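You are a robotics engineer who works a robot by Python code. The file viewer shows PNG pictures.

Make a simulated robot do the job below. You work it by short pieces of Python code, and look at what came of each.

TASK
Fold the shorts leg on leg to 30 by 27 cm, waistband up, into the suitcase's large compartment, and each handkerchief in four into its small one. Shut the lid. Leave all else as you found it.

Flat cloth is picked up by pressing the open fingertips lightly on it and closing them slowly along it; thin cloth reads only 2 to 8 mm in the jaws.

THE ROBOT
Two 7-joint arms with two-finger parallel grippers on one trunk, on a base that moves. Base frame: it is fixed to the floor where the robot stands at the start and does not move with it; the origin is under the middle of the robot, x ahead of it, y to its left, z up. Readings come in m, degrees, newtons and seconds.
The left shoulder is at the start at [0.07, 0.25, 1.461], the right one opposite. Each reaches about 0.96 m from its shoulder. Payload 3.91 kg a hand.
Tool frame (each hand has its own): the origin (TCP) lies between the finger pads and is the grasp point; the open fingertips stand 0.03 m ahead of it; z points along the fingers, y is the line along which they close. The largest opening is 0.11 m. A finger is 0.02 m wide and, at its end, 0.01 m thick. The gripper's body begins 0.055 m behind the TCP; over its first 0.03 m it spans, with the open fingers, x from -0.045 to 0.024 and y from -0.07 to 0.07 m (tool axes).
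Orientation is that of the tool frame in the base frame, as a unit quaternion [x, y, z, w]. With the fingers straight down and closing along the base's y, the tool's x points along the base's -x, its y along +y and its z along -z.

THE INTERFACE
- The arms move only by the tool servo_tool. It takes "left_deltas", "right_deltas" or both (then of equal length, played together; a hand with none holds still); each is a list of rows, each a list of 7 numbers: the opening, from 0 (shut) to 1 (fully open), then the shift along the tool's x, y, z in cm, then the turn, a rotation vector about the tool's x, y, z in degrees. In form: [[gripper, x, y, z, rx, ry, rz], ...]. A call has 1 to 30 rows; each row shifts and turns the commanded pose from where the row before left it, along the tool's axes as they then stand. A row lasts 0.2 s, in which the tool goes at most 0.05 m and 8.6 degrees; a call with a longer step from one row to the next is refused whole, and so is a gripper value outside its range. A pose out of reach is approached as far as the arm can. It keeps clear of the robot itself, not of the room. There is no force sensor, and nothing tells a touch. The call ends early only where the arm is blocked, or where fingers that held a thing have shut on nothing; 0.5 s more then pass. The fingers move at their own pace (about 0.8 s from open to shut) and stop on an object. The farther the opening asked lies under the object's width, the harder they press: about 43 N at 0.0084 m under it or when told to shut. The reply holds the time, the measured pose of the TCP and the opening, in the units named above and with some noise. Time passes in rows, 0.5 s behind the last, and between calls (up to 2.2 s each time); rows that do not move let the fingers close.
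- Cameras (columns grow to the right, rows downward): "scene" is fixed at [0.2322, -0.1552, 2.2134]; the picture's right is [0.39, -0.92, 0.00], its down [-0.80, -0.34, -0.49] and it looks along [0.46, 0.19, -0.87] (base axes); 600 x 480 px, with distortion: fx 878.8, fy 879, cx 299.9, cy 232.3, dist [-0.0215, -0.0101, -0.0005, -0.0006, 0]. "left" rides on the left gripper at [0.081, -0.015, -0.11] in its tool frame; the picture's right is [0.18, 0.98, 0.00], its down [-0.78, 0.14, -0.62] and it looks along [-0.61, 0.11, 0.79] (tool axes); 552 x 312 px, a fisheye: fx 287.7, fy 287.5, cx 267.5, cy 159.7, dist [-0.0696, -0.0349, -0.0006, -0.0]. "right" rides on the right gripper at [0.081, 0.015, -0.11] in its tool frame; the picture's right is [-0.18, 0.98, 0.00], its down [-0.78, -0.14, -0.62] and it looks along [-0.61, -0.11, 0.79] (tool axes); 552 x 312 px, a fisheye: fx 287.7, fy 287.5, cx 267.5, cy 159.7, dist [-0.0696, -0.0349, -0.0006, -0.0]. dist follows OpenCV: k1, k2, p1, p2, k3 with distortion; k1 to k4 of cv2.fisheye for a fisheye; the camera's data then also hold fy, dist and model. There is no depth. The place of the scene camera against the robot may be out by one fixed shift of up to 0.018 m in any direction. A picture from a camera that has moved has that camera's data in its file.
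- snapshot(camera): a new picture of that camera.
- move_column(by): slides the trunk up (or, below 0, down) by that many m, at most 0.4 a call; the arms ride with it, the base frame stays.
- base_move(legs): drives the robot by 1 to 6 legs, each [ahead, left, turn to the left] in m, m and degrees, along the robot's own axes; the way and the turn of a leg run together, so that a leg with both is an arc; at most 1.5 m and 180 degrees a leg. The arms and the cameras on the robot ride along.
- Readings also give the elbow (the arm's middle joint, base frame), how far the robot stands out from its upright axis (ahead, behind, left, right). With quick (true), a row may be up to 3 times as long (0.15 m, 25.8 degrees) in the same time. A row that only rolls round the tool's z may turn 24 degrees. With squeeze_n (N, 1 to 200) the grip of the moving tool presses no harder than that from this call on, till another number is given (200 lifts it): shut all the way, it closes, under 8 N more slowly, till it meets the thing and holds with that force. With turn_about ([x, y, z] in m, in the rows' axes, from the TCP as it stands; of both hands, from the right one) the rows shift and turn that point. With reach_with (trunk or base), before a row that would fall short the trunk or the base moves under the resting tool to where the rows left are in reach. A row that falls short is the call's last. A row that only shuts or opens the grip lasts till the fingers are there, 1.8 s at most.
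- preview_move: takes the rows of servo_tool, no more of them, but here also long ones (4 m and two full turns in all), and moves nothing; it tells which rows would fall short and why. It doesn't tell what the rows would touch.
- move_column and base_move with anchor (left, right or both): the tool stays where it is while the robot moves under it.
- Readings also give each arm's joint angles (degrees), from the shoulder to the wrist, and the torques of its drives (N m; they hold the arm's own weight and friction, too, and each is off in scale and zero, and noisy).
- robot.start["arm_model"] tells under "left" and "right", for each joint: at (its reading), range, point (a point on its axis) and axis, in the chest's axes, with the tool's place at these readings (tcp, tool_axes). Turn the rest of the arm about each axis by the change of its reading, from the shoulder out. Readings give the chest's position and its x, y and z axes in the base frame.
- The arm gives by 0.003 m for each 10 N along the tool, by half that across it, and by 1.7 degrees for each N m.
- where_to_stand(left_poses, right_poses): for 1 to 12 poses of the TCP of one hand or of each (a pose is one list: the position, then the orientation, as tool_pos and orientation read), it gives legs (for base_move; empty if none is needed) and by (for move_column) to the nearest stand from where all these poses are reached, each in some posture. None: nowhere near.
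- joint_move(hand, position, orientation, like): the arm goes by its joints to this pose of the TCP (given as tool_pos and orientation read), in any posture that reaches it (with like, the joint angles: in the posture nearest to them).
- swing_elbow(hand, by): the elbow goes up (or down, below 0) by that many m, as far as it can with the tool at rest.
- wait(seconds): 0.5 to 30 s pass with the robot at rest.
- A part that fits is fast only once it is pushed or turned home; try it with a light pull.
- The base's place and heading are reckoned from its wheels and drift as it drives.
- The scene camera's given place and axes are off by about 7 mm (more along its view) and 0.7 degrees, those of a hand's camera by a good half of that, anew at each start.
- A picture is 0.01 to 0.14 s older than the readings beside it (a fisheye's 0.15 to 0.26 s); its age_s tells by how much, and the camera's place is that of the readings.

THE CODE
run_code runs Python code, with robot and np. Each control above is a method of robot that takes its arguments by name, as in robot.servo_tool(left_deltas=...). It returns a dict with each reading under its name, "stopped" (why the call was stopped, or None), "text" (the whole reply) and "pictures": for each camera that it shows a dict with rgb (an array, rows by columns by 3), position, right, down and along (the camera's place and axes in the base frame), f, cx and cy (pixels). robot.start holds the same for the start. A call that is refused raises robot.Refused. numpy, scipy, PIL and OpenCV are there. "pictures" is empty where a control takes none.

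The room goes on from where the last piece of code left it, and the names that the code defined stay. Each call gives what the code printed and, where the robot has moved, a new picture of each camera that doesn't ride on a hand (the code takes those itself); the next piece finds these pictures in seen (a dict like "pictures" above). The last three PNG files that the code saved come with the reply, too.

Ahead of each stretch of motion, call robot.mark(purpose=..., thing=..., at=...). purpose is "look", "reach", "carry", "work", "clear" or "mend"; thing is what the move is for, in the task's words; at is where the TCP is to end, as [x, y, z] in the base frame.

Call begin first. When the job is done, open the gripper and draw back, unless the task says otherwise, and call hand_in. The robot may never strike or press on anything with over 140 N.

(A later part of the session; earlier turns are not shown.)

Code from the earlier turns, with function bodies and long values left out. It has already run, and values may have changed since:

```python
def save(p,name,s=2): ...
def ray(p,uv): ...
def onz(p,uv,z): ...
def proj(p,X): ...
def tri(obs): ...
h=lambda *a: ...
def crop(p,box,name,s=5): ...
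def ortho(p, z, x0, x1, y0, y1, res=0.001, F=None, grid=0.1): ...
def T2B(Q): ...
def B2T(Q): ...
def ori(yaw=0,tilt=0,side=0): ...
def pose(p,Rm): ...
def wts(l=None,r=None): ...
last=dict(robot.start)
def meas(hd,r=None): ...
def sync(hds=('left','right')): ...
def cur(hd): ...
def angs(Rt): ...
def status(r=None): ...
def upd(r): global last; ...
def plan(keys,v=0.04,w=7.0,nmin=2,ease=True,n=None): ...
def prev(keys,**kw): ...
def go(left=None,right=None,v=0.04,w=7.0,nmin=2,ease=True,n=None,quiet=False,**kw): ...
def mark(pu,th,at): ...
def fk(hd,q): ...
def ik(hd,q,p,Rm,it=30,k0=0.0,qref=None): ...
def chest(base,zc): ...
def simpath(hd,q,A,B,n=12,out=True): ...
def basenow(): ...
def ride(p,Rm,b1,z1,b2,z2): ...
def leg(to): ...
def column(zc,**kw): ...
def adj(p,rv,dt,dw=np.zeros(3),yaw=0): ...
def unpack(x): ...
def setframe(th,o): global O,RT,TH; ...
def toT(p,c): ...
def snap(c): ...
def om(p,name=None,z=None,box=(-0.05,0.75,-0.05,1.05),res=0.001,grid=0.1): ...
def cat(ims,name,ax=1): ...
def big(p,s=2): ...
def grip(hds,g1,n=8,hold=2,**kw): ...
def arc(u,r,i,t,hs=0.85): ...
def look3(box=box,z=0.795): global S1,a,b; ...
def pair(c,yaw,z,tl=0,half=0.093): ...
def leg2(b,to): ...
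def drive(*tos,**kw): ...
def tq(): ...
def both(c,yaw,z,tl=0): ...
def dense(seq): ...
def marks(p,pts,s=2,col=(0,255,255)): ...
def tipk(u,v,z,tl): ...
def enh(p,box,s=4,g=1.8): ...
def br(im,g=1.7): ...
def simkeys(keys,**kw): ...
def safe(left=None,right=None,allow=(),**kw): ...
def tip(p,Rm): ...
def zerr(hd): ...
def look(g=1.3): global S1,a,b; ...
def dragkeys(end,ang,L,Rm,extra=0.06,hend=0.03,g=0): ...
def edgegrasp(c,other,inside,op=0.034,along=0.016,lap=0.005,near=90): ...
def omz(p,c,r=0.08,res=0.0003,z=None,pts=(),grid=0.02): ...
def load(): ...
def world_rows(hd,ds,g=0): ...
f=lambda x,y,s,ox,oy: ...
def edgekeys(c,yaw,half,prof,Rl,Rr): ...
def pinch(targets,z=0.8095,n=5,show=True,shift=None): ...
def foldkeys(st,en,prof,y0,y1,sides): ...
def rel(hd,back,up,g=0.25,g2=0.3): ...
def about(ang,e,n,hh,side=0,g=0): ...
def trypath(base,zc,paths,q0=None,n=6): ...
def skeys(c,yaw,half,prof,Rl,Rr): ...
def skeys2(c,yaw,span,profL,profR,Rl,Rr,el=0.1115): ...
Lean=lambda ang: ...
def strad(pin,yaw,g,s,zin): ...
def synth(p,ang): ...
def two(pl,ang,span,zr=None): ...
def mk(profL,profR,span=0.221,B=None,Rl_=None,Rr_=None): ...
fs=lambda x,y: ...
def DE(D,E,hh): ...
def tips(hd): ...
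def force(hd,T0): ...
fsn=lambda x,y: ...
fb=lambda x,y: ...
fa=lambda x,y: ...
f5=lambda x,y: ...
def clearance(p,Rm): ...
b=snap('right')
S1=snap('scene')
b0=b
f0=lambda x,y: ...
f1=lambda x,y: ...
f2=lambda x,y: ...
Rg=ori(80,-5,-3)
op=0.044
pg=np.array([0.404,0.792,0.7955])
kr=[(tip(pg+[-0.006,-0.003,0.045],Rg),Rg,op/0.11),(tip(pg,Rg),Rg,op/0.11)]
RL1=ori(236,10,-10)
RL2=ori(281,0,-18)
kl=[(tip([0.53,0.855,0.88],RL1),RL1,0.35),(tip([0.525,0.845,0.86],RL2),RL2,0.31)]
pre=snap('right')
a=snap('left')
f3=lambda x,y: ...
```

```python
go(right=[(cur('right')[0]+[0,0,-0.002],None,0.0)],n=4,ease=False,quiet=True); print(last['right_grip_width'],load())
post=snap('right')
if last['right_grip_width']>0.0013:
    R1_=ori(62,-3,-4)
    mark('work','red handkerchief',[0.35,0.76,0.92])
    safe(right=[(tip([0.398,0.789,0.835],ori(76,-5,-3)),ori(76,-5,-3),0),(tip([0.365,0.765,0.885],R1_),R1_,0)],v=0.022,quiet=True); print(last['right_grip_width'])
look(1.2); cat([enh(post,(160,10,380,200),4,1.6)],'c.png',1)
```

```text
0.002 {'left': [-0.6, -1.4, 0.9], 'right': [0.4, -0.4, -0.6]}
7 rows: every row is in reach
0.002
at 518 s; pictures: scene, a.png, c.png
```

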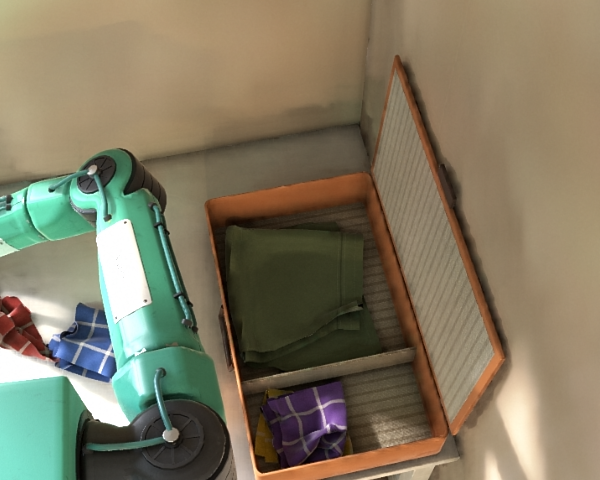

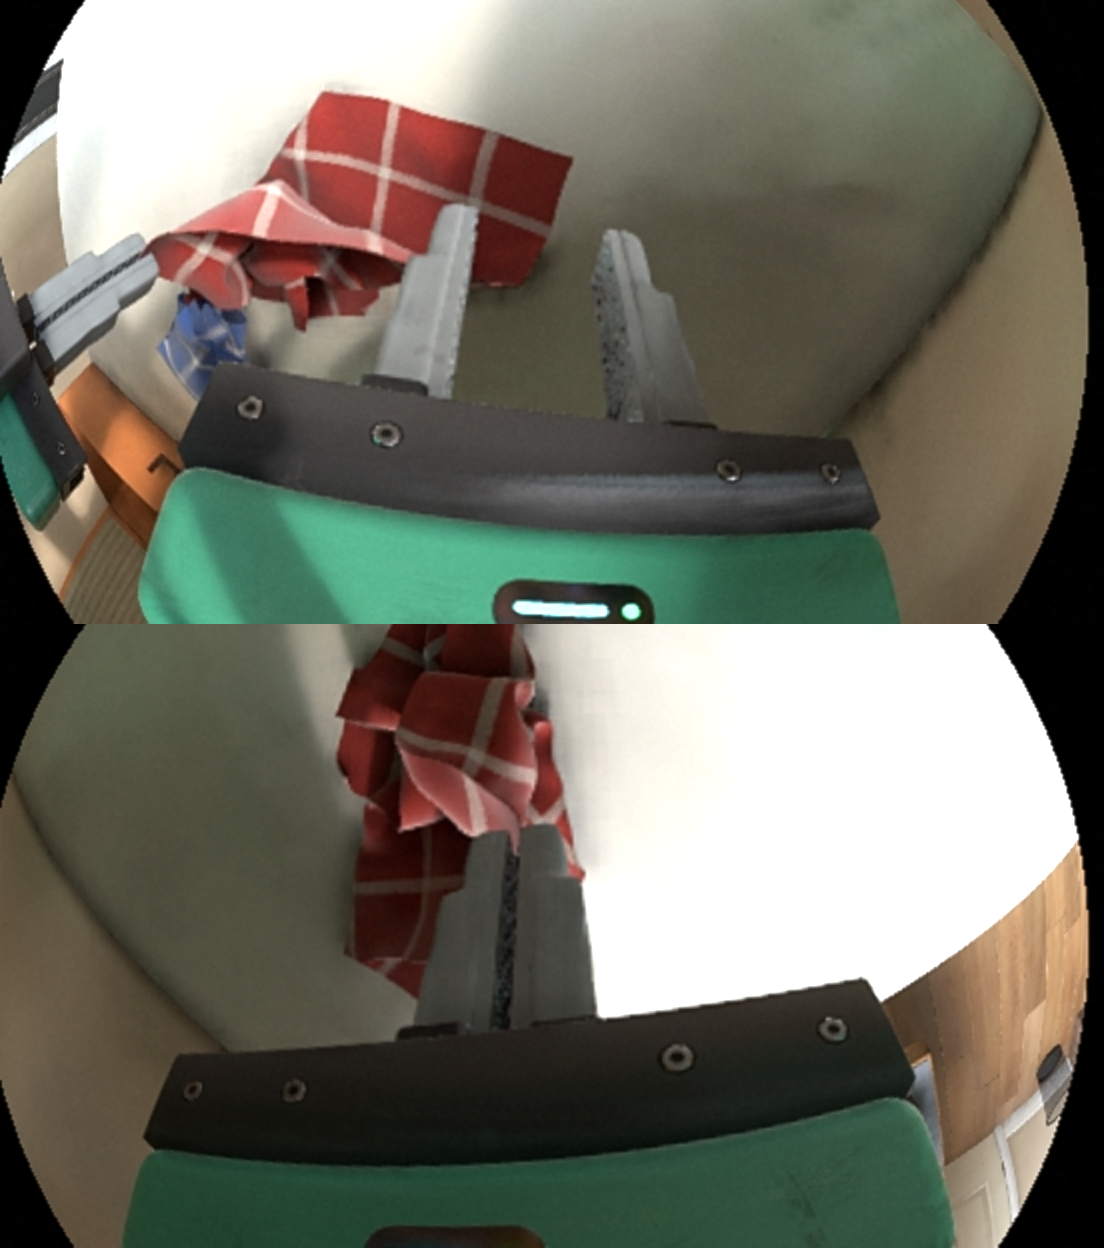

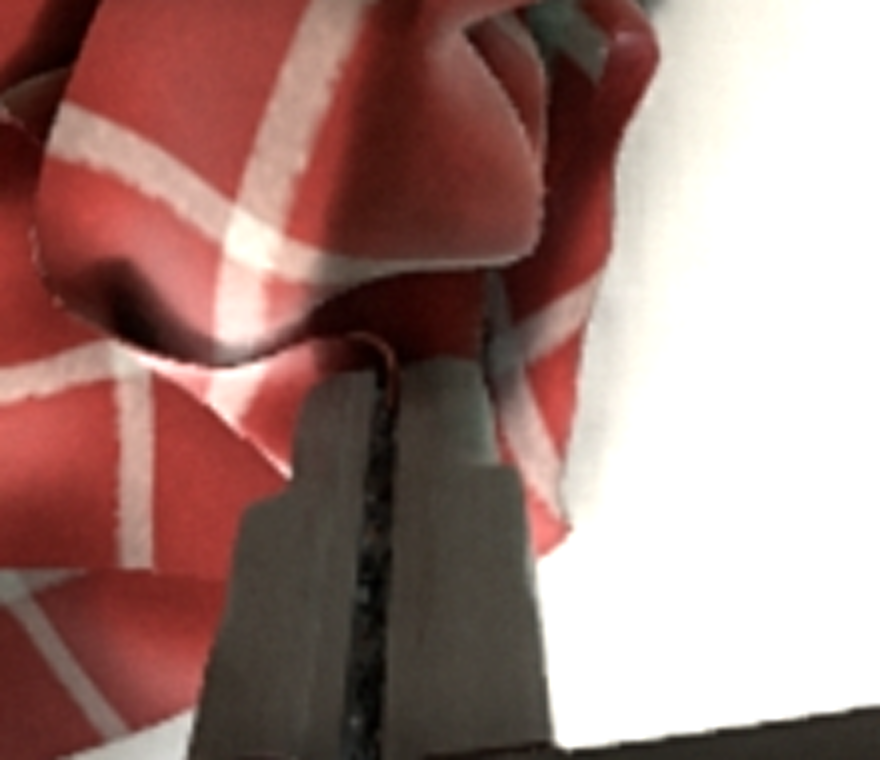

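```python
c=onz(a,np.array([h(573,158)]),0.782)[0]; o=onz(a,np.array([h(548,237)]),0.783)[0]; ins=onz(a,np.array([h(476,205)]),0.782)[0]
p,y=edgegrasp(c,o,ins,op=0.034,along=0.015,lap=-0.003,near=281); print(c,o,p,y)
Rg=ori(y,0,-1.5); print(Rg[:,1],Rg[:,2])
kl=[(tip([p[0]+0.003,p[1],0.822],ori(y,0,-6)),ori(y,0,-6),0.31),(tip([p[0],p[1],0.80],Rg),Rg,0.31)]
print(simkeys(dict(left=kl+[(tip([p[0],p[1],0.779],Rg),Rg,0.31)]),v=0.022)); r=prev(dict(left=kl+[(tip([p[0],p[1],0.779],Rg),Rg,0.31)]),v=0.022)
```

```text
[0.5147 0.842  0.782 ] [0.5194 0.8028 0.783 ] [0.5026 0.8255] 276.8314498212125
[ 0.9926  0.1189 -0.0262] [-0.026  -0.0031 -0.9997]
{'left': {'minv': np.float64(1.041), 'minz': np.float64(1.165), 'err': np.float64(0.0), 'q': [62.0, 29.0, -95.0, 68.0, -105.0, 65.0, 144.0], 'bad': []}}
6 rows: every row is in reach
at 518 s; pictures: scene
```

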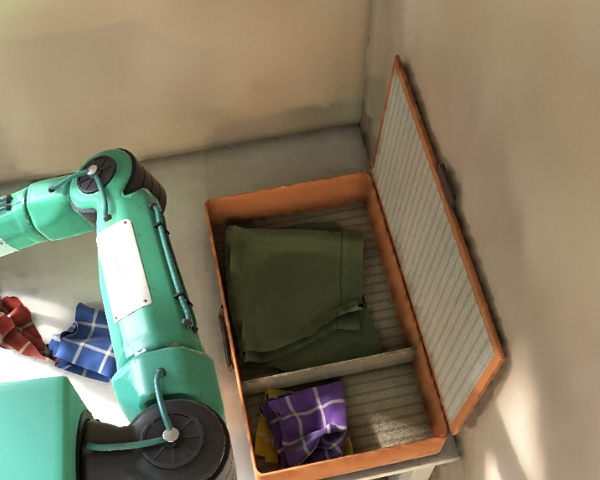

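```python
mark('reach','red handkerchief',[p[0],p[1],0.81])
kl=[(tip([p[0]+0.003,p[1],0.822],ori(y,0,-6)),ori(y,0,-6),0.31),(tip([p[0],p[1],0.797],Rg),Rg,0.31),(tip([p[0],p[1],0.779],Rg),Rg,0.31)]
go(left=kl,v=0.022,quiet=True); print(load()); pre=snap('left')
go(left=[(cur('left')[0]-0.011*Rg[:,1]*[1,1,0],None,0.0)],n=4,ease=False,quiet=True); post=snap('left'); print(last['left_grip_width'],tips('left'))
cat([enh(pre,(160,10,380,200),4,1.5),enh(post,(160,10,380,200),4,1.5)],'c.png',1)
```

```text
{'left': [-1.2, -1.5, 3.6], 'right': [-0.9, -1.7, -0.5]}
0.002 [0.4917 0.8241 0.779 ]
at 520 s; pictures: scene, c.png
```

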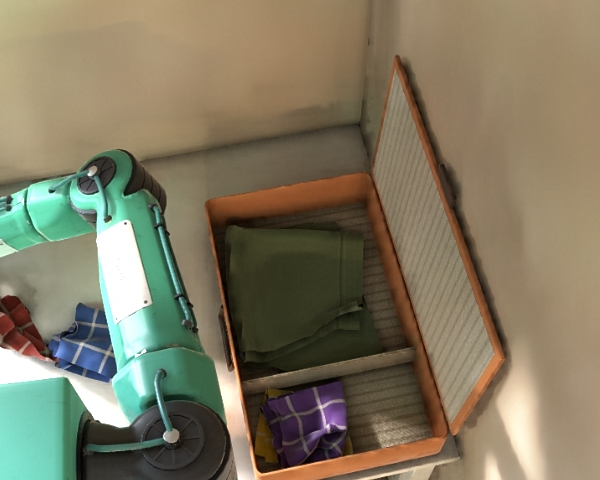

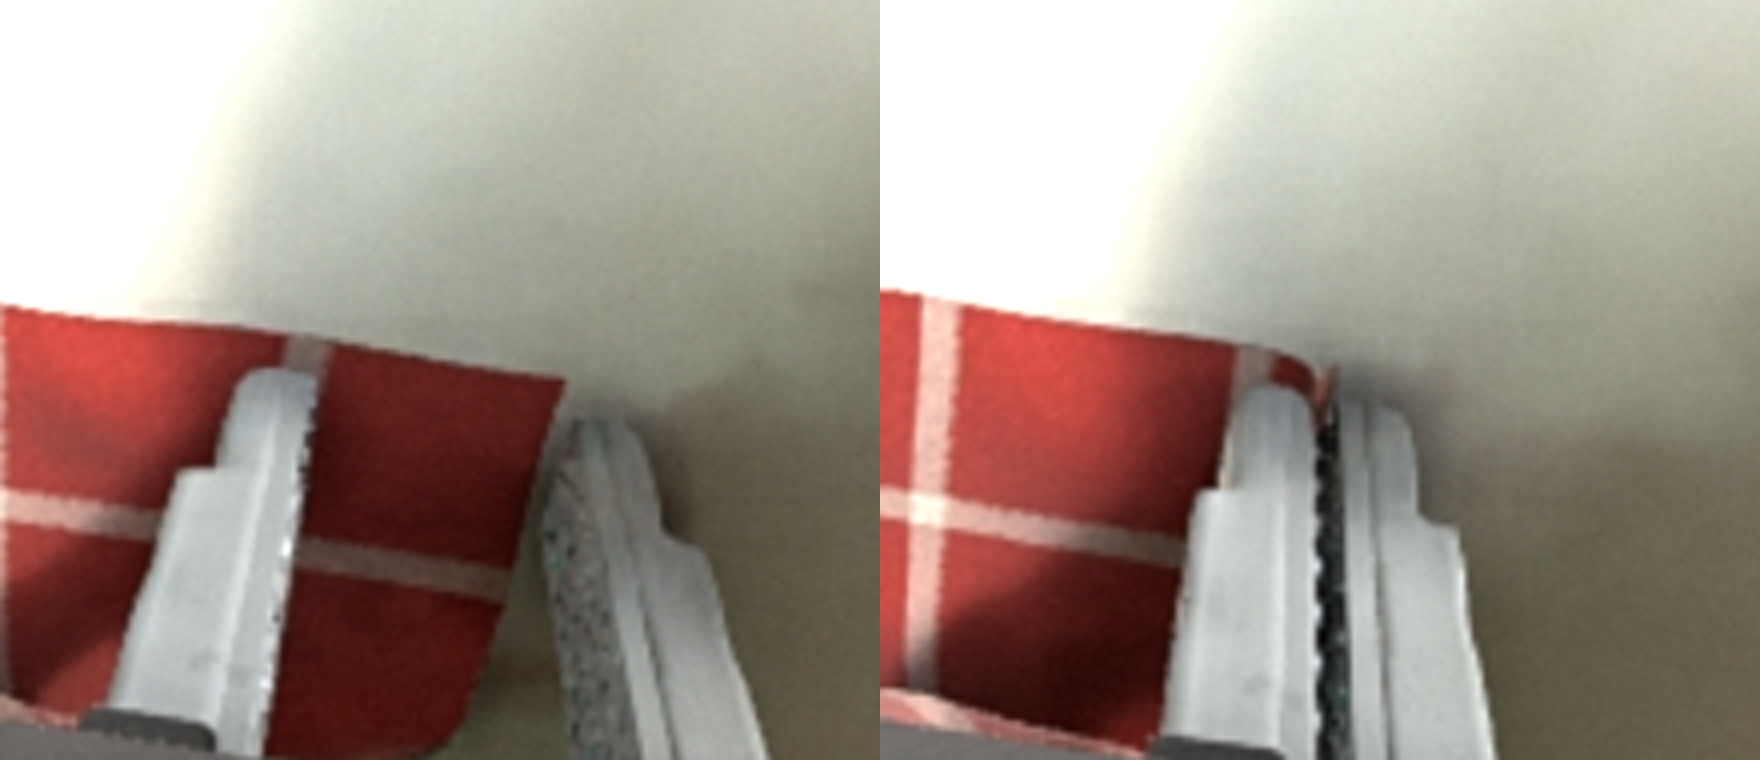

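```python
LK=np.array([0.32,0.645,0.795])
Rk=[((0.358,0.755,0.895),ori(56,-2,-3)),((0.345,0.73,0.925),ori(45,0,-2)),((0.31,0.68,0.975),ori(30,4,0)),((0.281,0.637,0.998),ori(20,8,0))]
Lk=[((0.496,0.822,0.815),ori(268,0,-1)),((0.505,0.815,0.87),ori(248,0,0)),((0.505,0.77,0.97),ori(220,-4,0)),((0.49,0.712,1.043),ori(200,-8,0))]
for (p,_),(q,_) in zip(Rk,Lk): print(np.linalg.norm(np.array(p)-q).round(3),np.linalg.norm(p-LK).round(3),np.linalg.norm(q-LK).round(3))
kr=[(tip(p,R_),R_,0) for p,R_ in Rk]; kl=[(tip(p,R_),R_,0) for p,R_ in Lk]
mark('work','red handkerchief',kl[-1][0])
safe(left=kl,right=kr,v=0.026)
look(1.2); cat([enh(S1,(0,180,200,400),4,1.3)],'c.png',0)
```

```text
0.173 0.153 0.25
0.189 0.157 0.262
0.215 0.184 0.284
0.227 0.207 0.308
14 rows: every row is in reach
left T [0.4863 0.7091 1.0735] ang [-159.9   -7.8   -0. ] err mm [ 0.3 -1.4  0.8] grip 0.002 elbow [0.32 1.04 1.31] q [87.2, 27.4, -96.0, 94.8, -101.3, 83.3, 92.8]
right T [0.2772 0.6337 1.0274] ang [20.1  7.9 -0. ] err mm [ 0.1 -1.8 -0.3] grip 0.002 elbow [0.29 0.27 1.32] q [88.9, 17.9, -108.1, 120.6, 71.1, -73.7, 82.5]
base [-0.1389  0.6539] -3.8 chest z 1.3312 out [0.7, 0.29, 0.49, 0.43] t 524.1 stopped None
at 524 s; pictures: scene, a.png, c.png
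```

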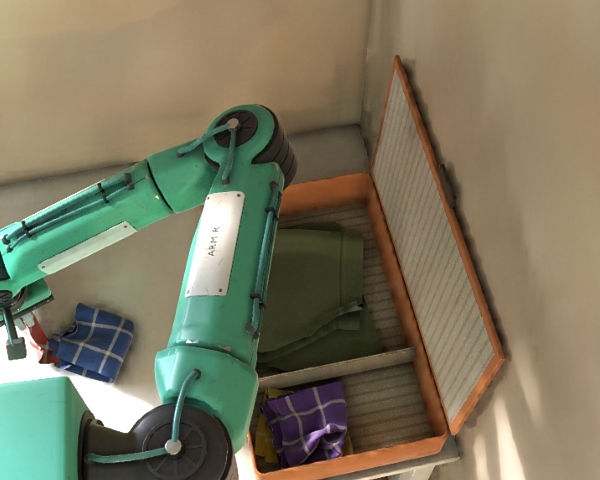

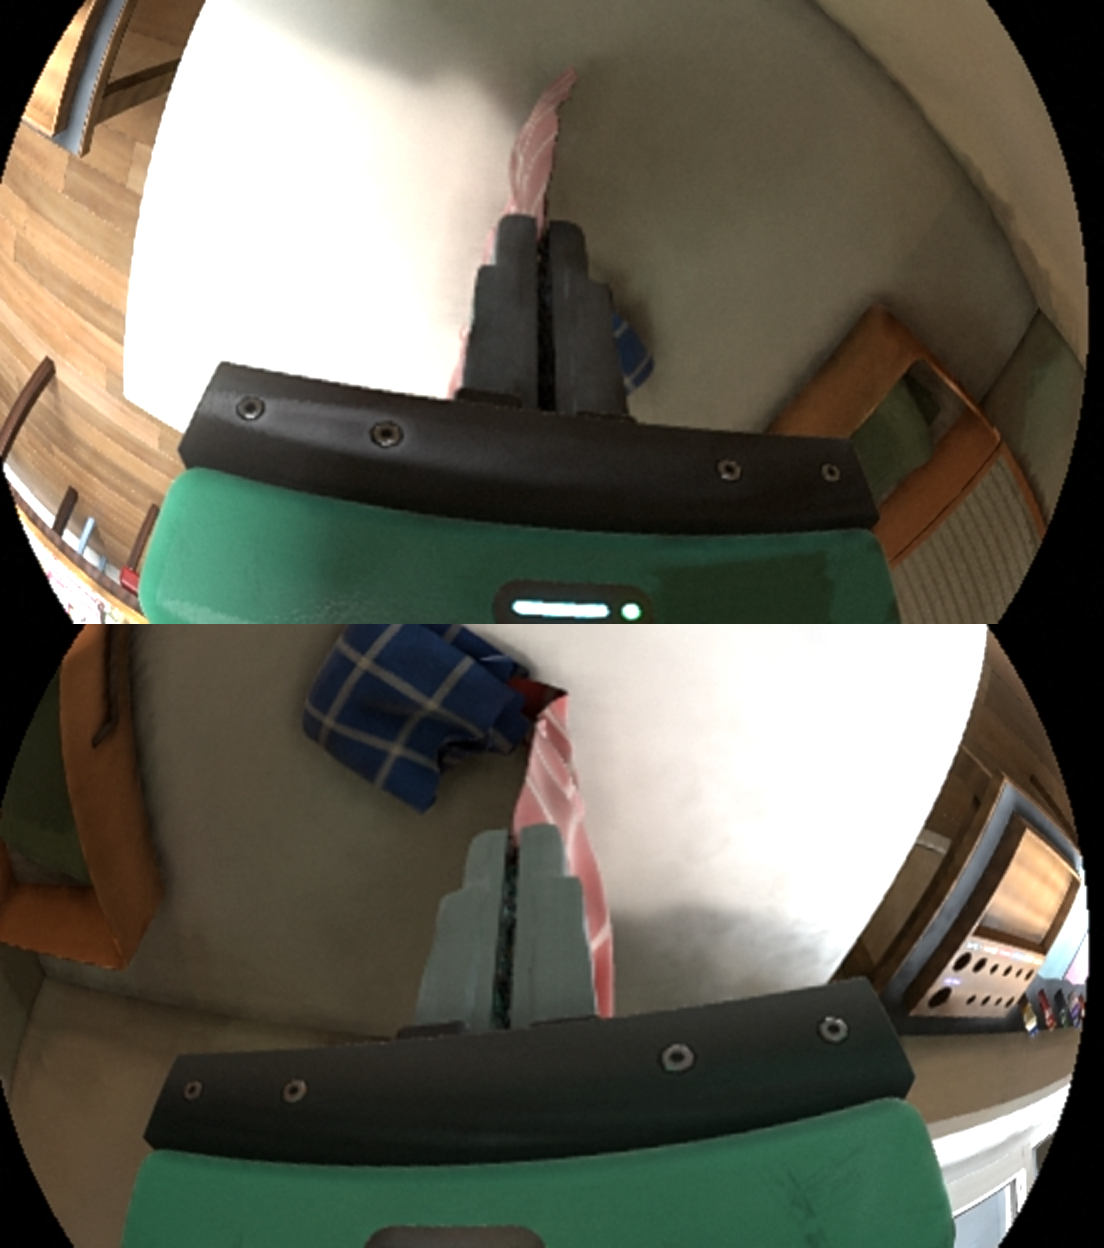

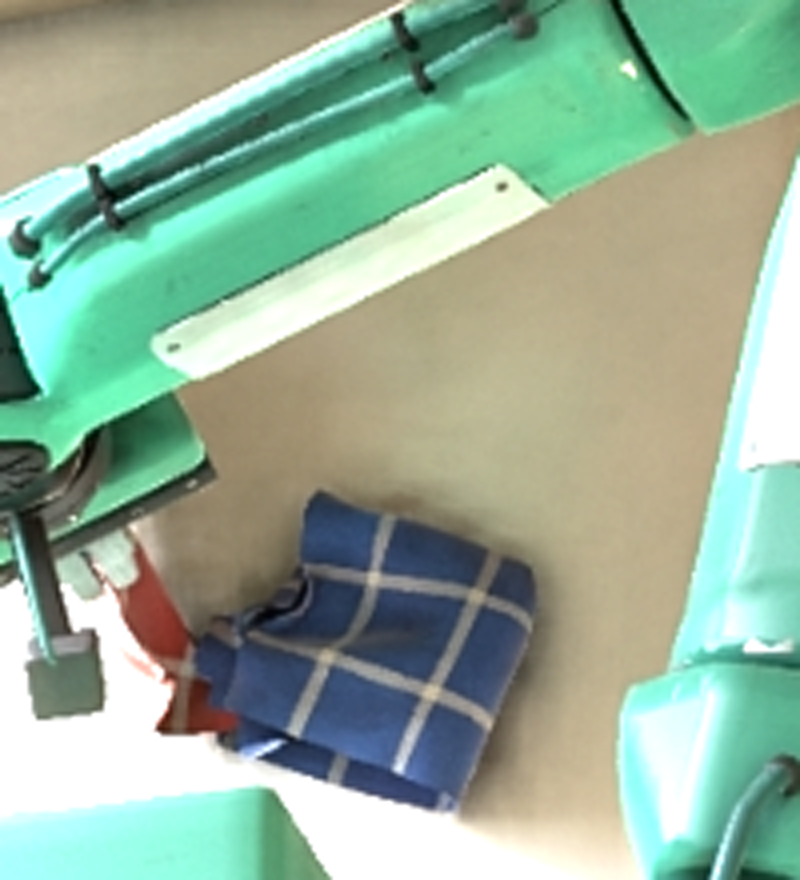

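```python
print('R3',[onz(a,np.array([h(573,68)]),z)[0].round(3) for z in (0.783,0.81,0.84)])
print('link side',[onz(b,np.array([h(x,y-624)]),0.785)[0].round(3) for x,y in [(567,692),(512,683),(428,811),(305,720),(520,745)]])
```

```text
R3 [array([0.532, 0.7  , 0.783]), array([0.533, 0.703, 0.81 ]), array([0.534, 0.707, 0.84 ])]
link side [array([0.306, 0.665, 0.785]), array([0.305, 0.63 , 0.785]), array([0.41 , 0.587, 0.785]), array([0.344, 0.496, 0.785]), array([0.349, 0.642, 0.785])]
at 524 s; pictures: none, as the robot has not moved
```

```python
O_=np.array([0.308,0.645,0.783]); aA=np.array([np.cos(np.radians(-26)),np.sin(np.radians(-26)),0]); sD=np.array([aA[1],-aA[0],0])
def AD(A,D,hh): return O_+A*aA+D*sD+np.array([0,0,hh])
Lp=[(0.19,-0.085,0.218,183),(0.218,-0.02,0.177,168),(0.229,0.055,0.135,157),(0.232,0.12,0.10,152),(0.232,0.183,0.072,148)]
Rp_=[(-0.015,0.01,0.205,2),(-0.003,0.04,0.185,-12),(0.004,0.08,0.155,-22),(0.005,0.12,0.122,-27),(0.006,0.15,0.092,-32)]
Lr=[(0.233,0.135,0.078,151),(0.234,0.08,0.06,153),(0.235,0.022,0.01,154)]; Rr_=[(0.005,0.115,0.093,-29),(0.004,0.06,0.074,-27),(0.004,0.003,0.042,-26)]
def kk(P,tl=0,sd=None): return [(tip(AD(*p[:3]),ori(p[3],tl,0 if sd is None else sd[i])),ori(p[3],tl,0 if sd is None else sd[i]),0) for i,p in enumerate(P)]
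for p,q in zip(Lp+Lr,Rp_+Rr_): print(np.linalg.norm(AD(*p[:3])-AD(*q[:3])).round(3),np.linalg.norm(AD(*p[:3])-LK).round(3),np.linalg.norm(AD(*q[:3])-LK).round(3))
def segd(a0,a1,b0,b1):
    t=np.linspace(0,1,12)[:,None]; A=a0+(a1-a0)*t; B=b0+(b1-b0)*t; return np.linalg.norm(A[:,None]-B[None],axis=2).min()
def armgap(base,zc,paths):
    c,Rc=chest(base,zc); q={hd:np.array(last[hd+'_joint angles'],float) for hd in paths}; out=[]
    seqs={hd:[cur(hd)]+list(ks) for hd,ks in paths.items()}
    for i in range(len(seqs['left'])):
        P={}
        for hd in paths:
            k=seqs[hd][i]; q[hd],e=ik(hd,q[hd],Rc.T@(k[0]-c),Rc.T@k[1],it=60); r=fk(hd,q[hd]); P[hd]=[Rc@x+c for x in (r[2][1],r[2][3],r[2][5],r[0]-0.06*r[1][:,2])]
        out.append(round(min(segd(P['left'][i_],P['left'][i_+1],P['right'][j],P['right'][j+1]) for i_ in range(3) for j in range(3)),3))
    return out,{hd:q[hd].round(0).tolist() for hd in q}
paths=dict(left=kk(Lp)+kk(Lr),right=kk(Rp_)+kk(Rr_))
for base in ([-0.139,0.654,-20],[-0.139,0.654,-30],[-0.139,0.654,-40],[-0.17,0.69,-40]):
    print(base,trypath(base,1.33,paths),armgap(base,1.33,paths))
```

```text
0.226 0.284 0.195
0.229 0.265 0.179
0.227 0.258 0.167
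0.228 0.269 0.167
0.229 0.297 0.175
0.229 0.271 0.145
0.231 0.244 0.09
0.234 0.226 0.032
[-0.139, 0.654, -20] {'left': (np.float64(0.0), 23, 2, np.float64(0.72)), 'right': (np.float64(0.0), 19, 2, np.float64(0.18))} ([np.float64(0.226), np.float64(0.212), np.float64(0.201), np.float64(0.187), np.float64(0.177), np.float64(0.158), np.float64(0.167), np.float64(0.162), np.float64(0.146)], {'left': [67.0, 15.0, -102.0, 60.0, -101.0, 64.0, 44.0], 'right': [70.0, -4.0, -112.0, 83.0, 72.0, -68.0, 101.0]})
[-0.139, 0.654, -30] {'left': (np.float64(0.0), 31, 4, np.float64(0.72)), 'right': (np.float64(0.0), 8, 2, np.float64(0.19))} ([np.float64(0.226), np.float64(0.217), np.float64(0.21), np.float64(0.199), np.float64(0.193), np.float64(0.18), np.float64(0.185), np.float64(0.181), np.float64(0.167)], {'left': [68.0, 30.0, -103.0, 72.0, -102.0, 61.0, 51.0], 'right': [69.0, -15.0, -113.0, 75.0, 74.0, -69.0, 93.0]})
[-0.139, 0.654, -40] {'left': (np.float64(0.0), 24, 4, np.float64(0.72)), 'right': (np.float64(0.0), 1, 2, np.float64(0.21))} ([np.float64(0.226), np.float64(0.22), np.float64(0.216), np.float64(0.208), np.float64(0.204), np.float64(0.196), np.float64(0.199), np.float64(0.195), np.float64(0.183)], {'left': [68.0, 44.0, -105.0, 81.0, -103.0, 58.0, 57.0], 'right': [52.0, -21.0, -98.0, 67.0, 55.0, -82.0, 79.0]})
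[-0.17, 0.69, -40] {'left': (np.float64(0.0), 31, 4, np.float64(0.72)), 'right': (np.float64(0.0), 2, 2, np.float64(0.24))} ([np.float64(0.226), np.float64(0.217), np.float64(0.21), np.float64(0.2), np.float64(0.194), np.float64(0.18), np.float64(0.186), np.float64(0.182), np.float64(0.169)], {'left': [68.0, 39.0, -103.0, 71.0, -99.0, 59.0, 51.0], 'right': [61.0, -22.0, -105.0, 62.0, 67.0, -75.0, 76.0]})
at 524 s; pictures: none, as the robot has not moved
```

```python
mark('work','red handkerchief',cur('left')[0])
drive([-0.139,0.654,-25],anchor='both')
print(tips('left'),tips('right'))
kl=kk(Lp,tl=4); kr=kk(Rp_,tl=4)
print(simkeys(dict(left=kl,right=kr),v=0.026)); r=prev(dict(left=kl+kk(Lr,4,[6,12,18]),right=kr+kk(Rr_,4,[-6,-12,-18])),v=0.03)
```

```text
left T [0.4871 0.7034 1.0731] ang [-160.7   -7.7   -0.4] err mm [0. 0. 0.] grip 0.002 elbow [0.38 1.05 1.32] q [88.3, 58.5, -98.2, 113.1, -102.4, 83.3, 101.0]
right T [0.2768 0.6308 1.0276] ang [19.2  7.9  0. ] err mm [0. 0. 0.] grip 0.002 elbow [0.19 0.27 1.3 ] q [87.2, -3.2, -104.9, 105.7, 75.5, -73.4, 67.3]
base [-0.1378  0.6621] -25.8 chest z 1.3293 out [0.6, 0.29, 0.66, 0.31] t 527.8 stopped None
[0.4909 0.7049 1.0434] [0.2807 0.6322 0.9979]
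{'left': {'minv': np.float64(0.711), 'minz': np.float64(1.203), 'err': np.float64(0.0), 'q': [72.0, 6.0, -101.0, 58.0, -96.0, 73.0, 49.0], 'bad': []}, 'right': {'minv': np.float64(0.187), 'minz': np.float64(1.231), 'err': np.float64(0.0), 'q': [76.0, 11.0, -114.0, 106.0, 65.0, -71.0, 109.0], 'bad': []}}
22 rows: every row is in reach
at 528 s; pictures: scene
```

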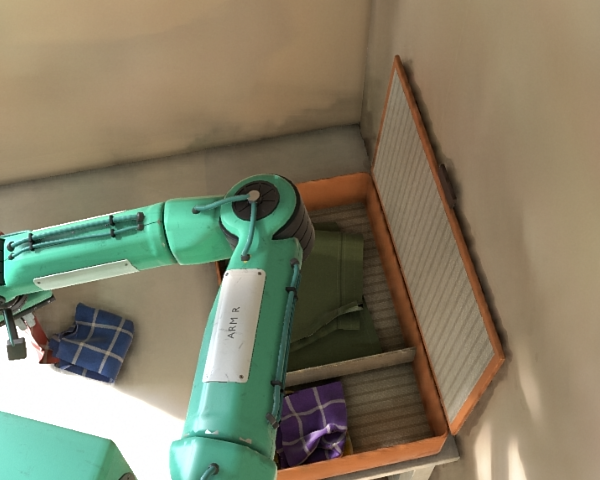

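```python
b=snap('right'); cat([om(b,box=(0.2,0.5,0.45,0.75),res=0.0005,grid=0.05,z=0.785)],'d.png',0)
mark('work','red handkerchief',kl[-1][0])
safe(left=kl,right=kr,v=0.026)
look(1.2); om(S1,'o.png',box=(0.15,0.65,0.3,0.8),res=0.0006,grid=0.05)
```

```text
17 rows: every row is in reach
left T [0.4377 0.3778 0.8844] ang [148.2   3.9  -0.2] err mm [-0.4  0.  -0.5] grip 0.002 elbow [0.39 0.72 1.2 ] q [72.1, 7.3, -100.7, 62.2, -97.5, 73.1, 51.2]
right T [0.246  0.5077 0.9047] ang [-32.1   3.7   0.2] err mm [ 0.1 -1.  -0.2] grip 0.002 elbow [0.14 0.18 1.23] q [76.3, 11.0, -113.2, 107.3, 64.3, -71.4, 110.7]
base [-0.1378  0.6621] -25.8 chest z 1.3289 out [0.76, 0.29, 0.36, 0.38] t 531.8 stopped None
at 532 s; pictures: scene, d.png, a.png, o.png
```

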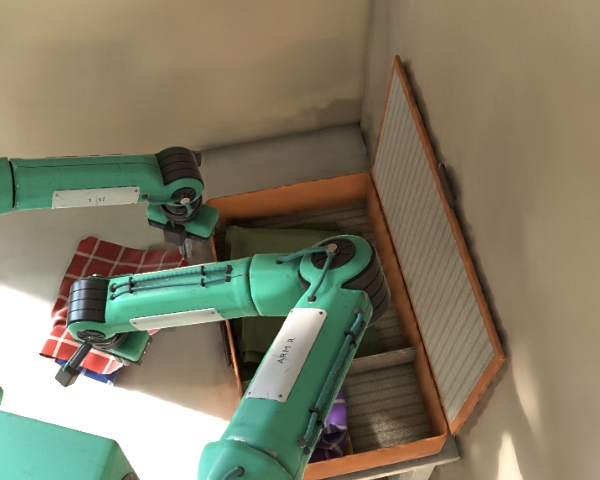

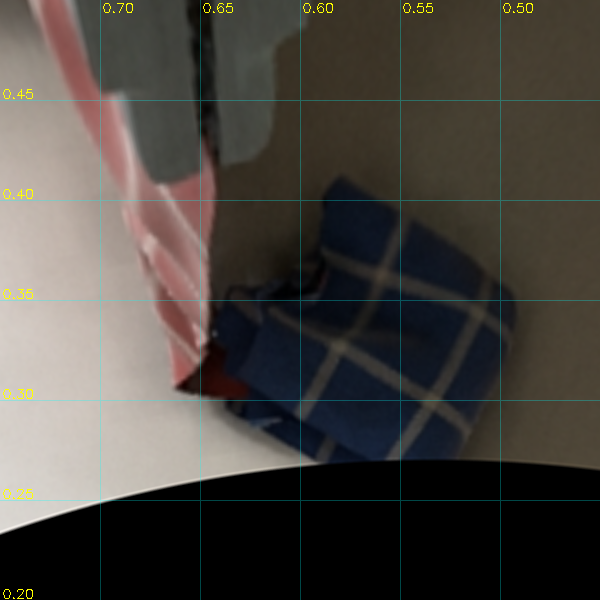

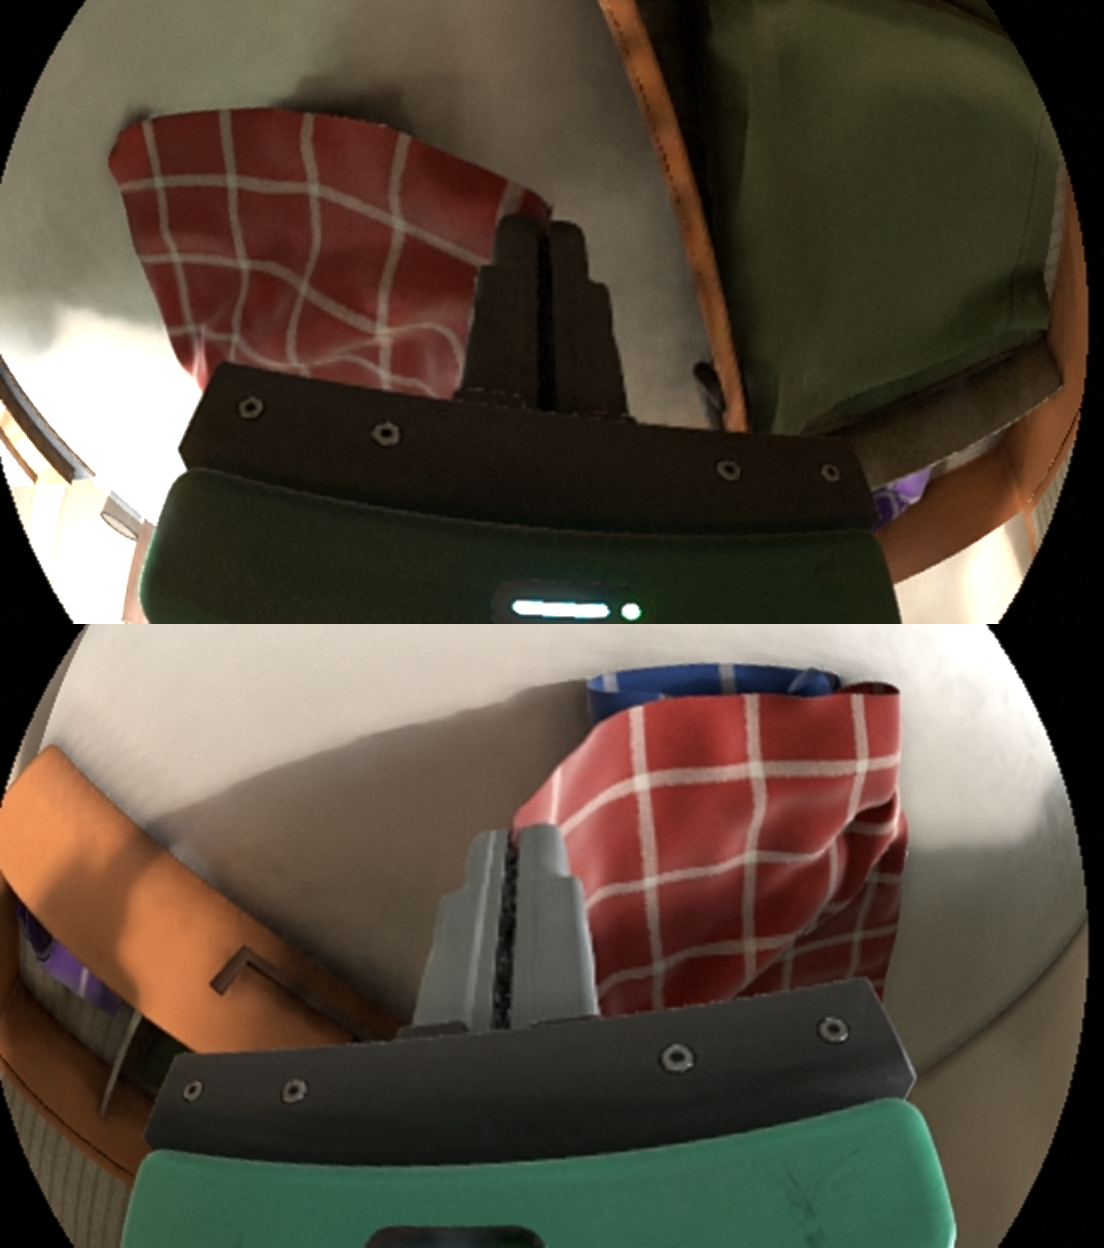

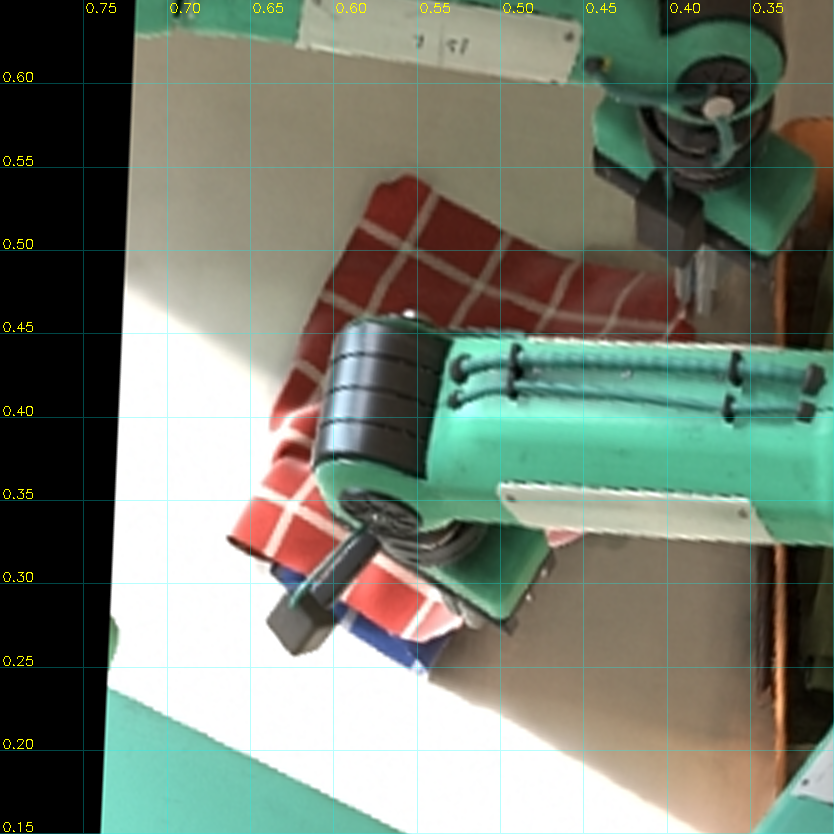

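```python
kl=kk([(0.232,0.206,0.077,150)],4); kr=kk([(0.002,0.187,0.088,-29)],4)
safe(left=kl,right=kr,v=0.015,allow=('case',))
look(1.2); om(S1,'o.png',box=(0.15,0.65,0.3,0.8),res=0.0006,grid=0.05)
```

```text
5 rows: every row is in reach
left T [0.427  0.3561 0.8897] ang [149.7   4.   -0.2] err mm [-1.  -1.  -0.2] grip 0.002 elbow [0.38 0.7  1.2 ] q [72.3, 4.4, -100.2, 59.9, -97.1, 73.9, 53.2]
right T [0.226  0.4762 0.9007] ang [-29.1   4.   -0.1] err mm [ 0.  -0.9 -0.2] grip 0.002 elbow [0.12 0.16 1.24] q [77.3, 15.6, -115.7, 111.4, 62.2, -69.9, 108.1]
base [-0.1378  0.6621] -25.8 chest z 1.3287 out [0.76, 0.29, 0.34, 0.41] t 533.2 stopped None
at 533 s; pictures: scene, a.png, o.png
```

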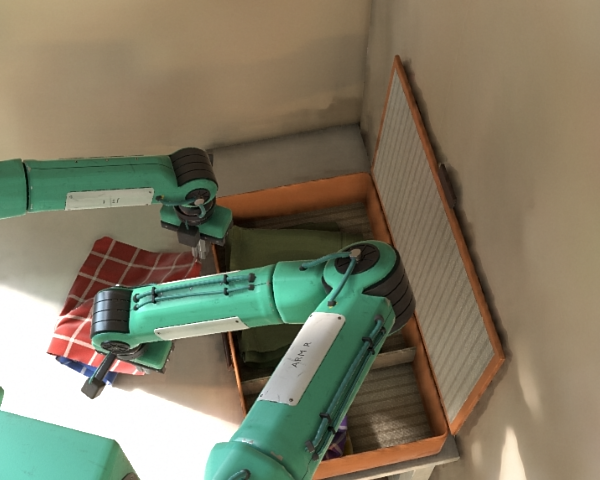

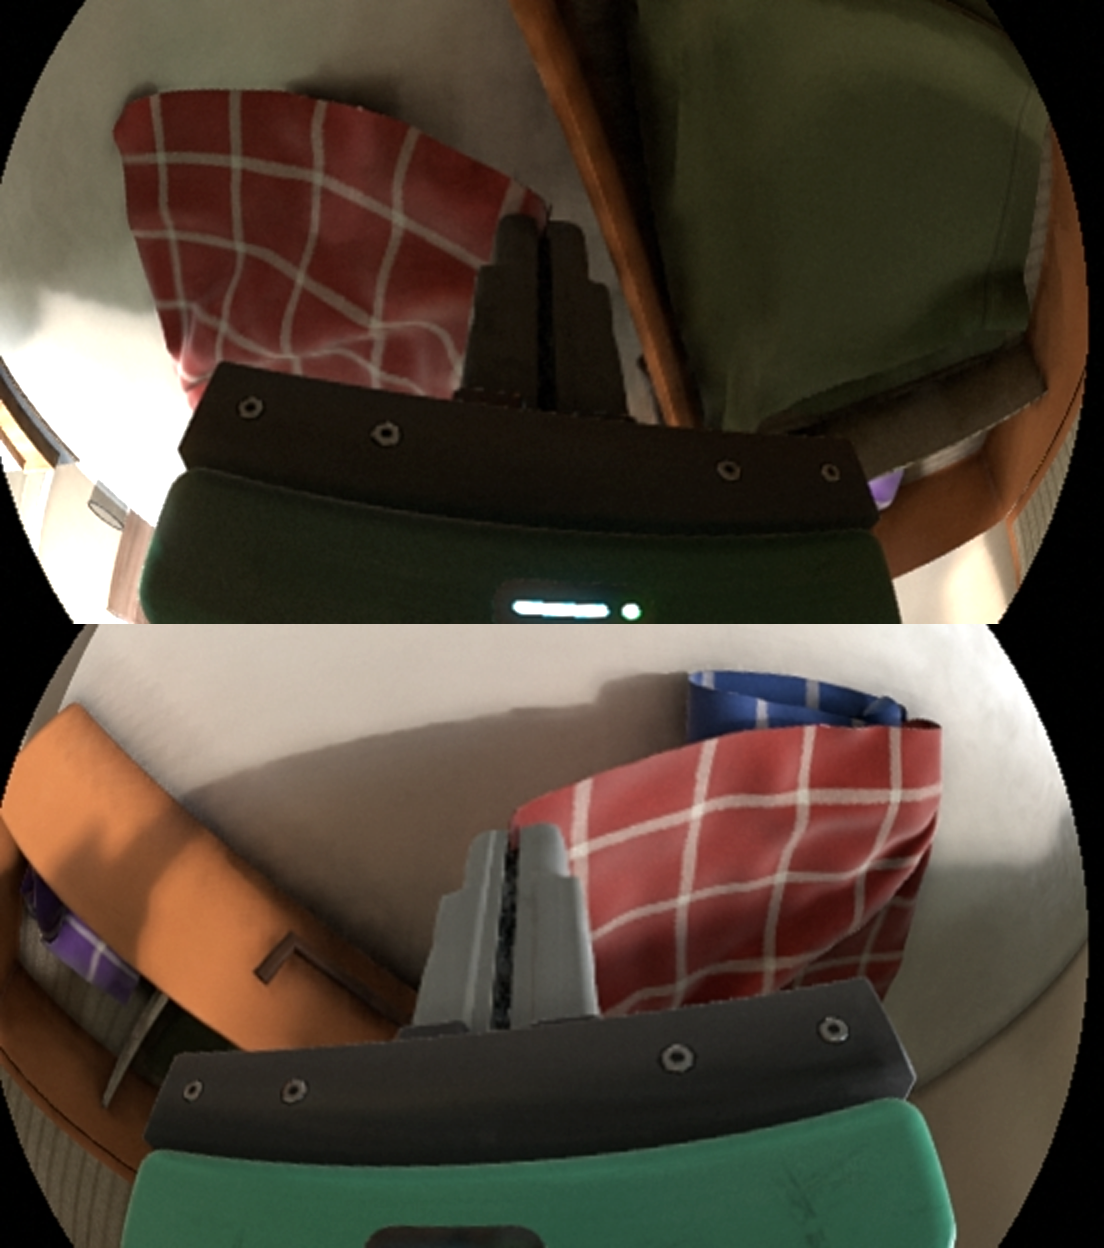

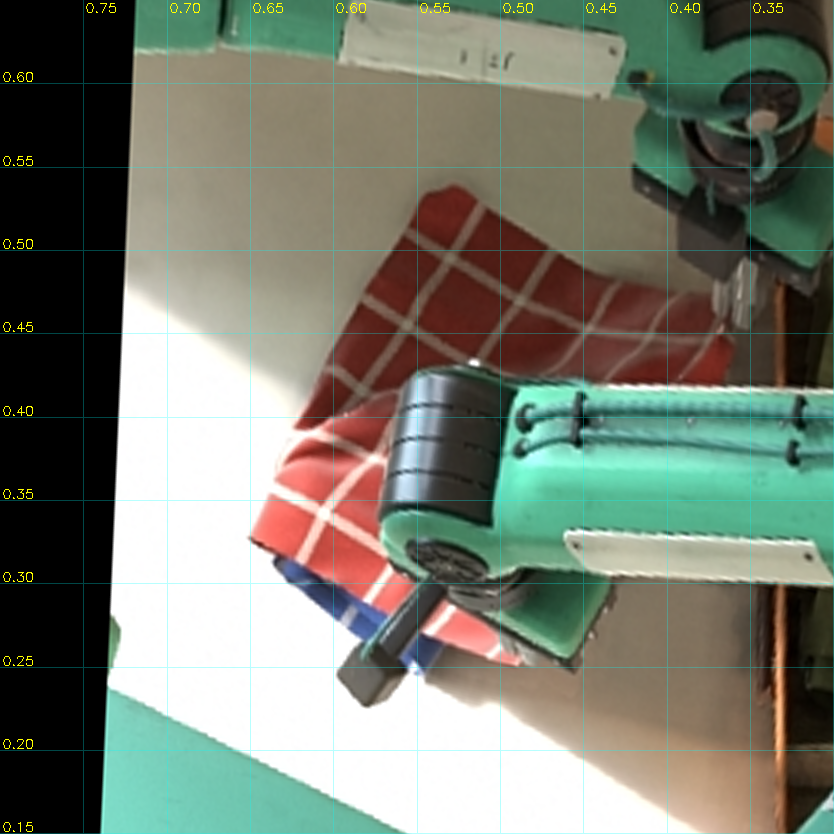

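```python
Lr=[(0.234,0.165,0.088,151),(0.235,0.118,0.09,152),(0.237,0.062,0.063,153),(0.238,0.016,0.011,154)]; Rr_=[(0.005,0.15,0.099,-28),(0.006,0.104,0.102,-27),(0.007,0.048,0.078,-26),(0.008,0.002,0.041,-26)]
kl=kk(Lr,4,[3,8,13,18]); kr=kk(Rr_,4,[-3,-8,-13,-18])
mark('work','red handkerchief',kl[-1][0])
safe(left=kl,right=kr,v=0.022,allow=('case',))
look(1.2); om(S1,'o.png',box=(0.15,0.65,0.3,0.8),res=0.0006,grid=0.05)
```

```text
12 rows: every row is in reach
left T [0.5207 0.5337 0.8225] ang [153.8   3.7  17.8] err mm [-0.1  0.   0. ] grip 0.002 elbow [0.4  0.88 1.16] q [62.1, 29.7, -91.9, 65.4, -87.8, 58.9, 29.8]
right T [0.316  0.6481 0.8525] ang [-26.1   4.1 -17.8] err mm [-0.5 -0.8  0. ] grip 0.002 elbow [0.18 0.39 1.17] q [65.9, -19.5, -112.4, 67.7, 70.4, -87.4, 95.2]
base [-0.1378  0.6621] -25.8 chest z 1.3289 out [0.76, 0.29, 0.51, 0.32] t 536.8 stopped None
at 537 s; pictures: scene, a.png, o.png
```

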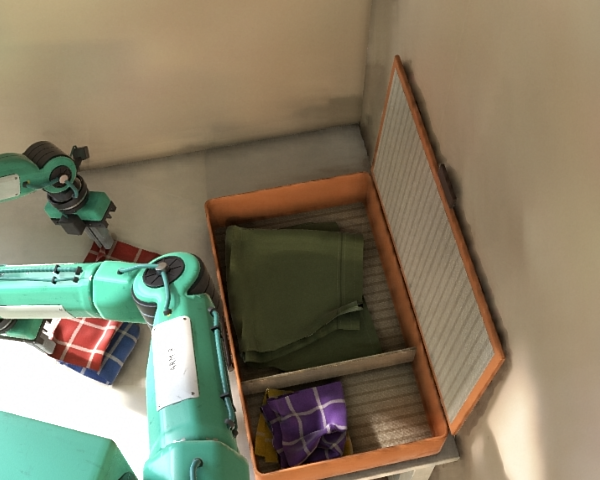

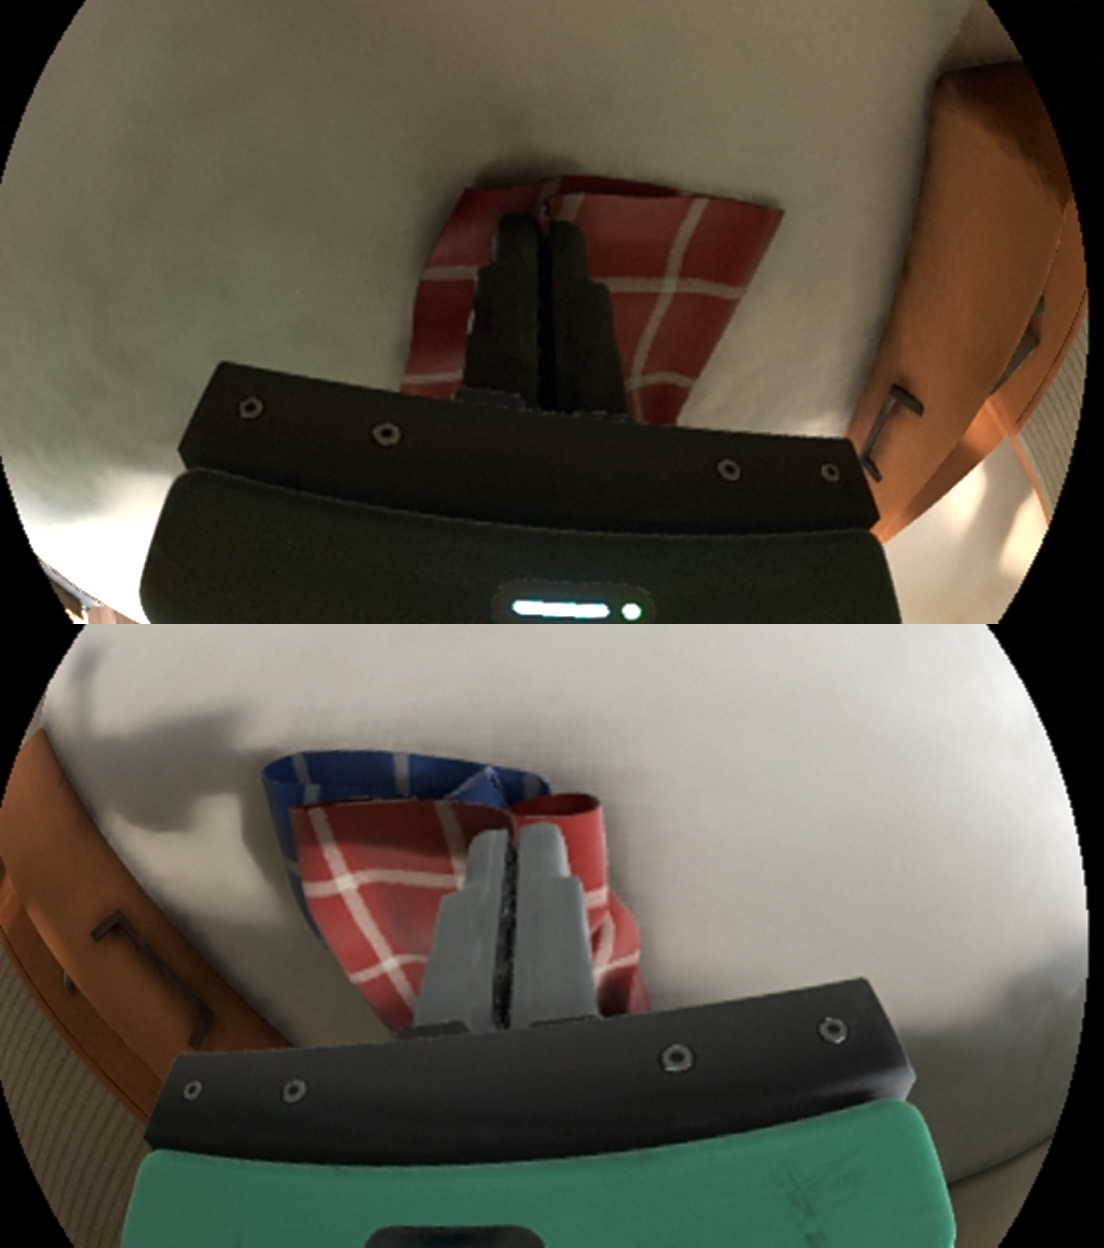

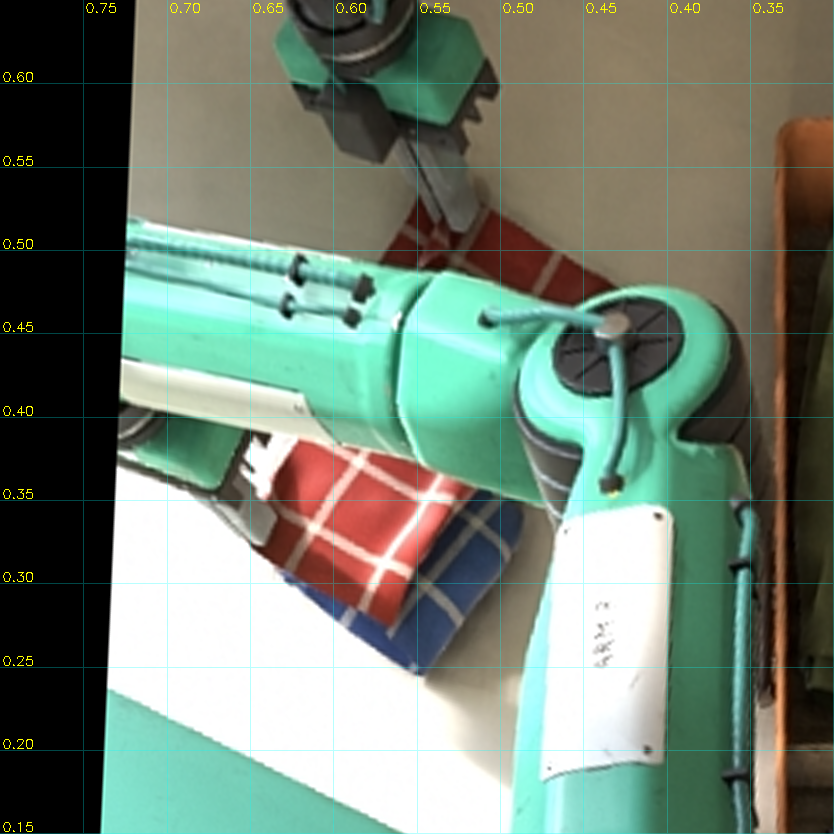

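```python
pl=tips('left'); pr=tips('right'); RL=cur('left')[1]; RR=cur('right')[1]
k1=[(tip(pl+[0,0,0.002],RL),RL,0.2),(tip(pl-0.04*RL[:,2],RL),RL,0.25),(tip(AD(0.245,0.035,0.085),ori(110,2,6)),ori(110,2,6),0.35),(tip(AD(0.24,0.055,0.075),ori(66,0,1)),ori(66,0,1),0.4)]
Rh=ori(-26,10,5)
k2=[(tip(pr+[0,0,0.002],RR),RR,0.2),(tip(pr-0.04*RR[:,2],RR),RR,0.25),(tip([0.26,0.59,0.915],ori(-26,7,-6)),ori(-26,7,-6),0.5),(tip([0.19,0.50,0.93],Rh),Rh,0.64)]
mark('clear','red handkerchief',k2[-1][0])
safe(left=k1,right=k2,v=0.028,w=8.2)
look(1.3); om(S1,'o.png',box=(0.15,0.65,0.3,0.8),res=0.0006,grid=0.05)
```

```text
15 rows: every row is in reach
left T [0.4997 0.4894 0.8883] ang [65.9 -0.   0.7] err mm [-0.4 -0.8  0.3] grip 0.045 elbow [0.42 0.82 1.22] q [73.5, 23.4, -101.6, 73.9, -99.8, 69.0, -34.8]
right T [0.1839 0.499  0.9594] ang [-26.  10.   5.] err mm [-0.3 -1.  -0. ] grip 0.071 elbow [0.1  0.14 1.22] q [75.1, 18.9, -109.7, 125.9, 52.2, -78.8, 115.0]
base [-0.1378  0.6621] -25.8 chest z 1.3295 out [0.71, 0.29, 0.47, 0.44] t 540.4 stopped None
at 540 s; pictures: scene, a.png, o.png
```

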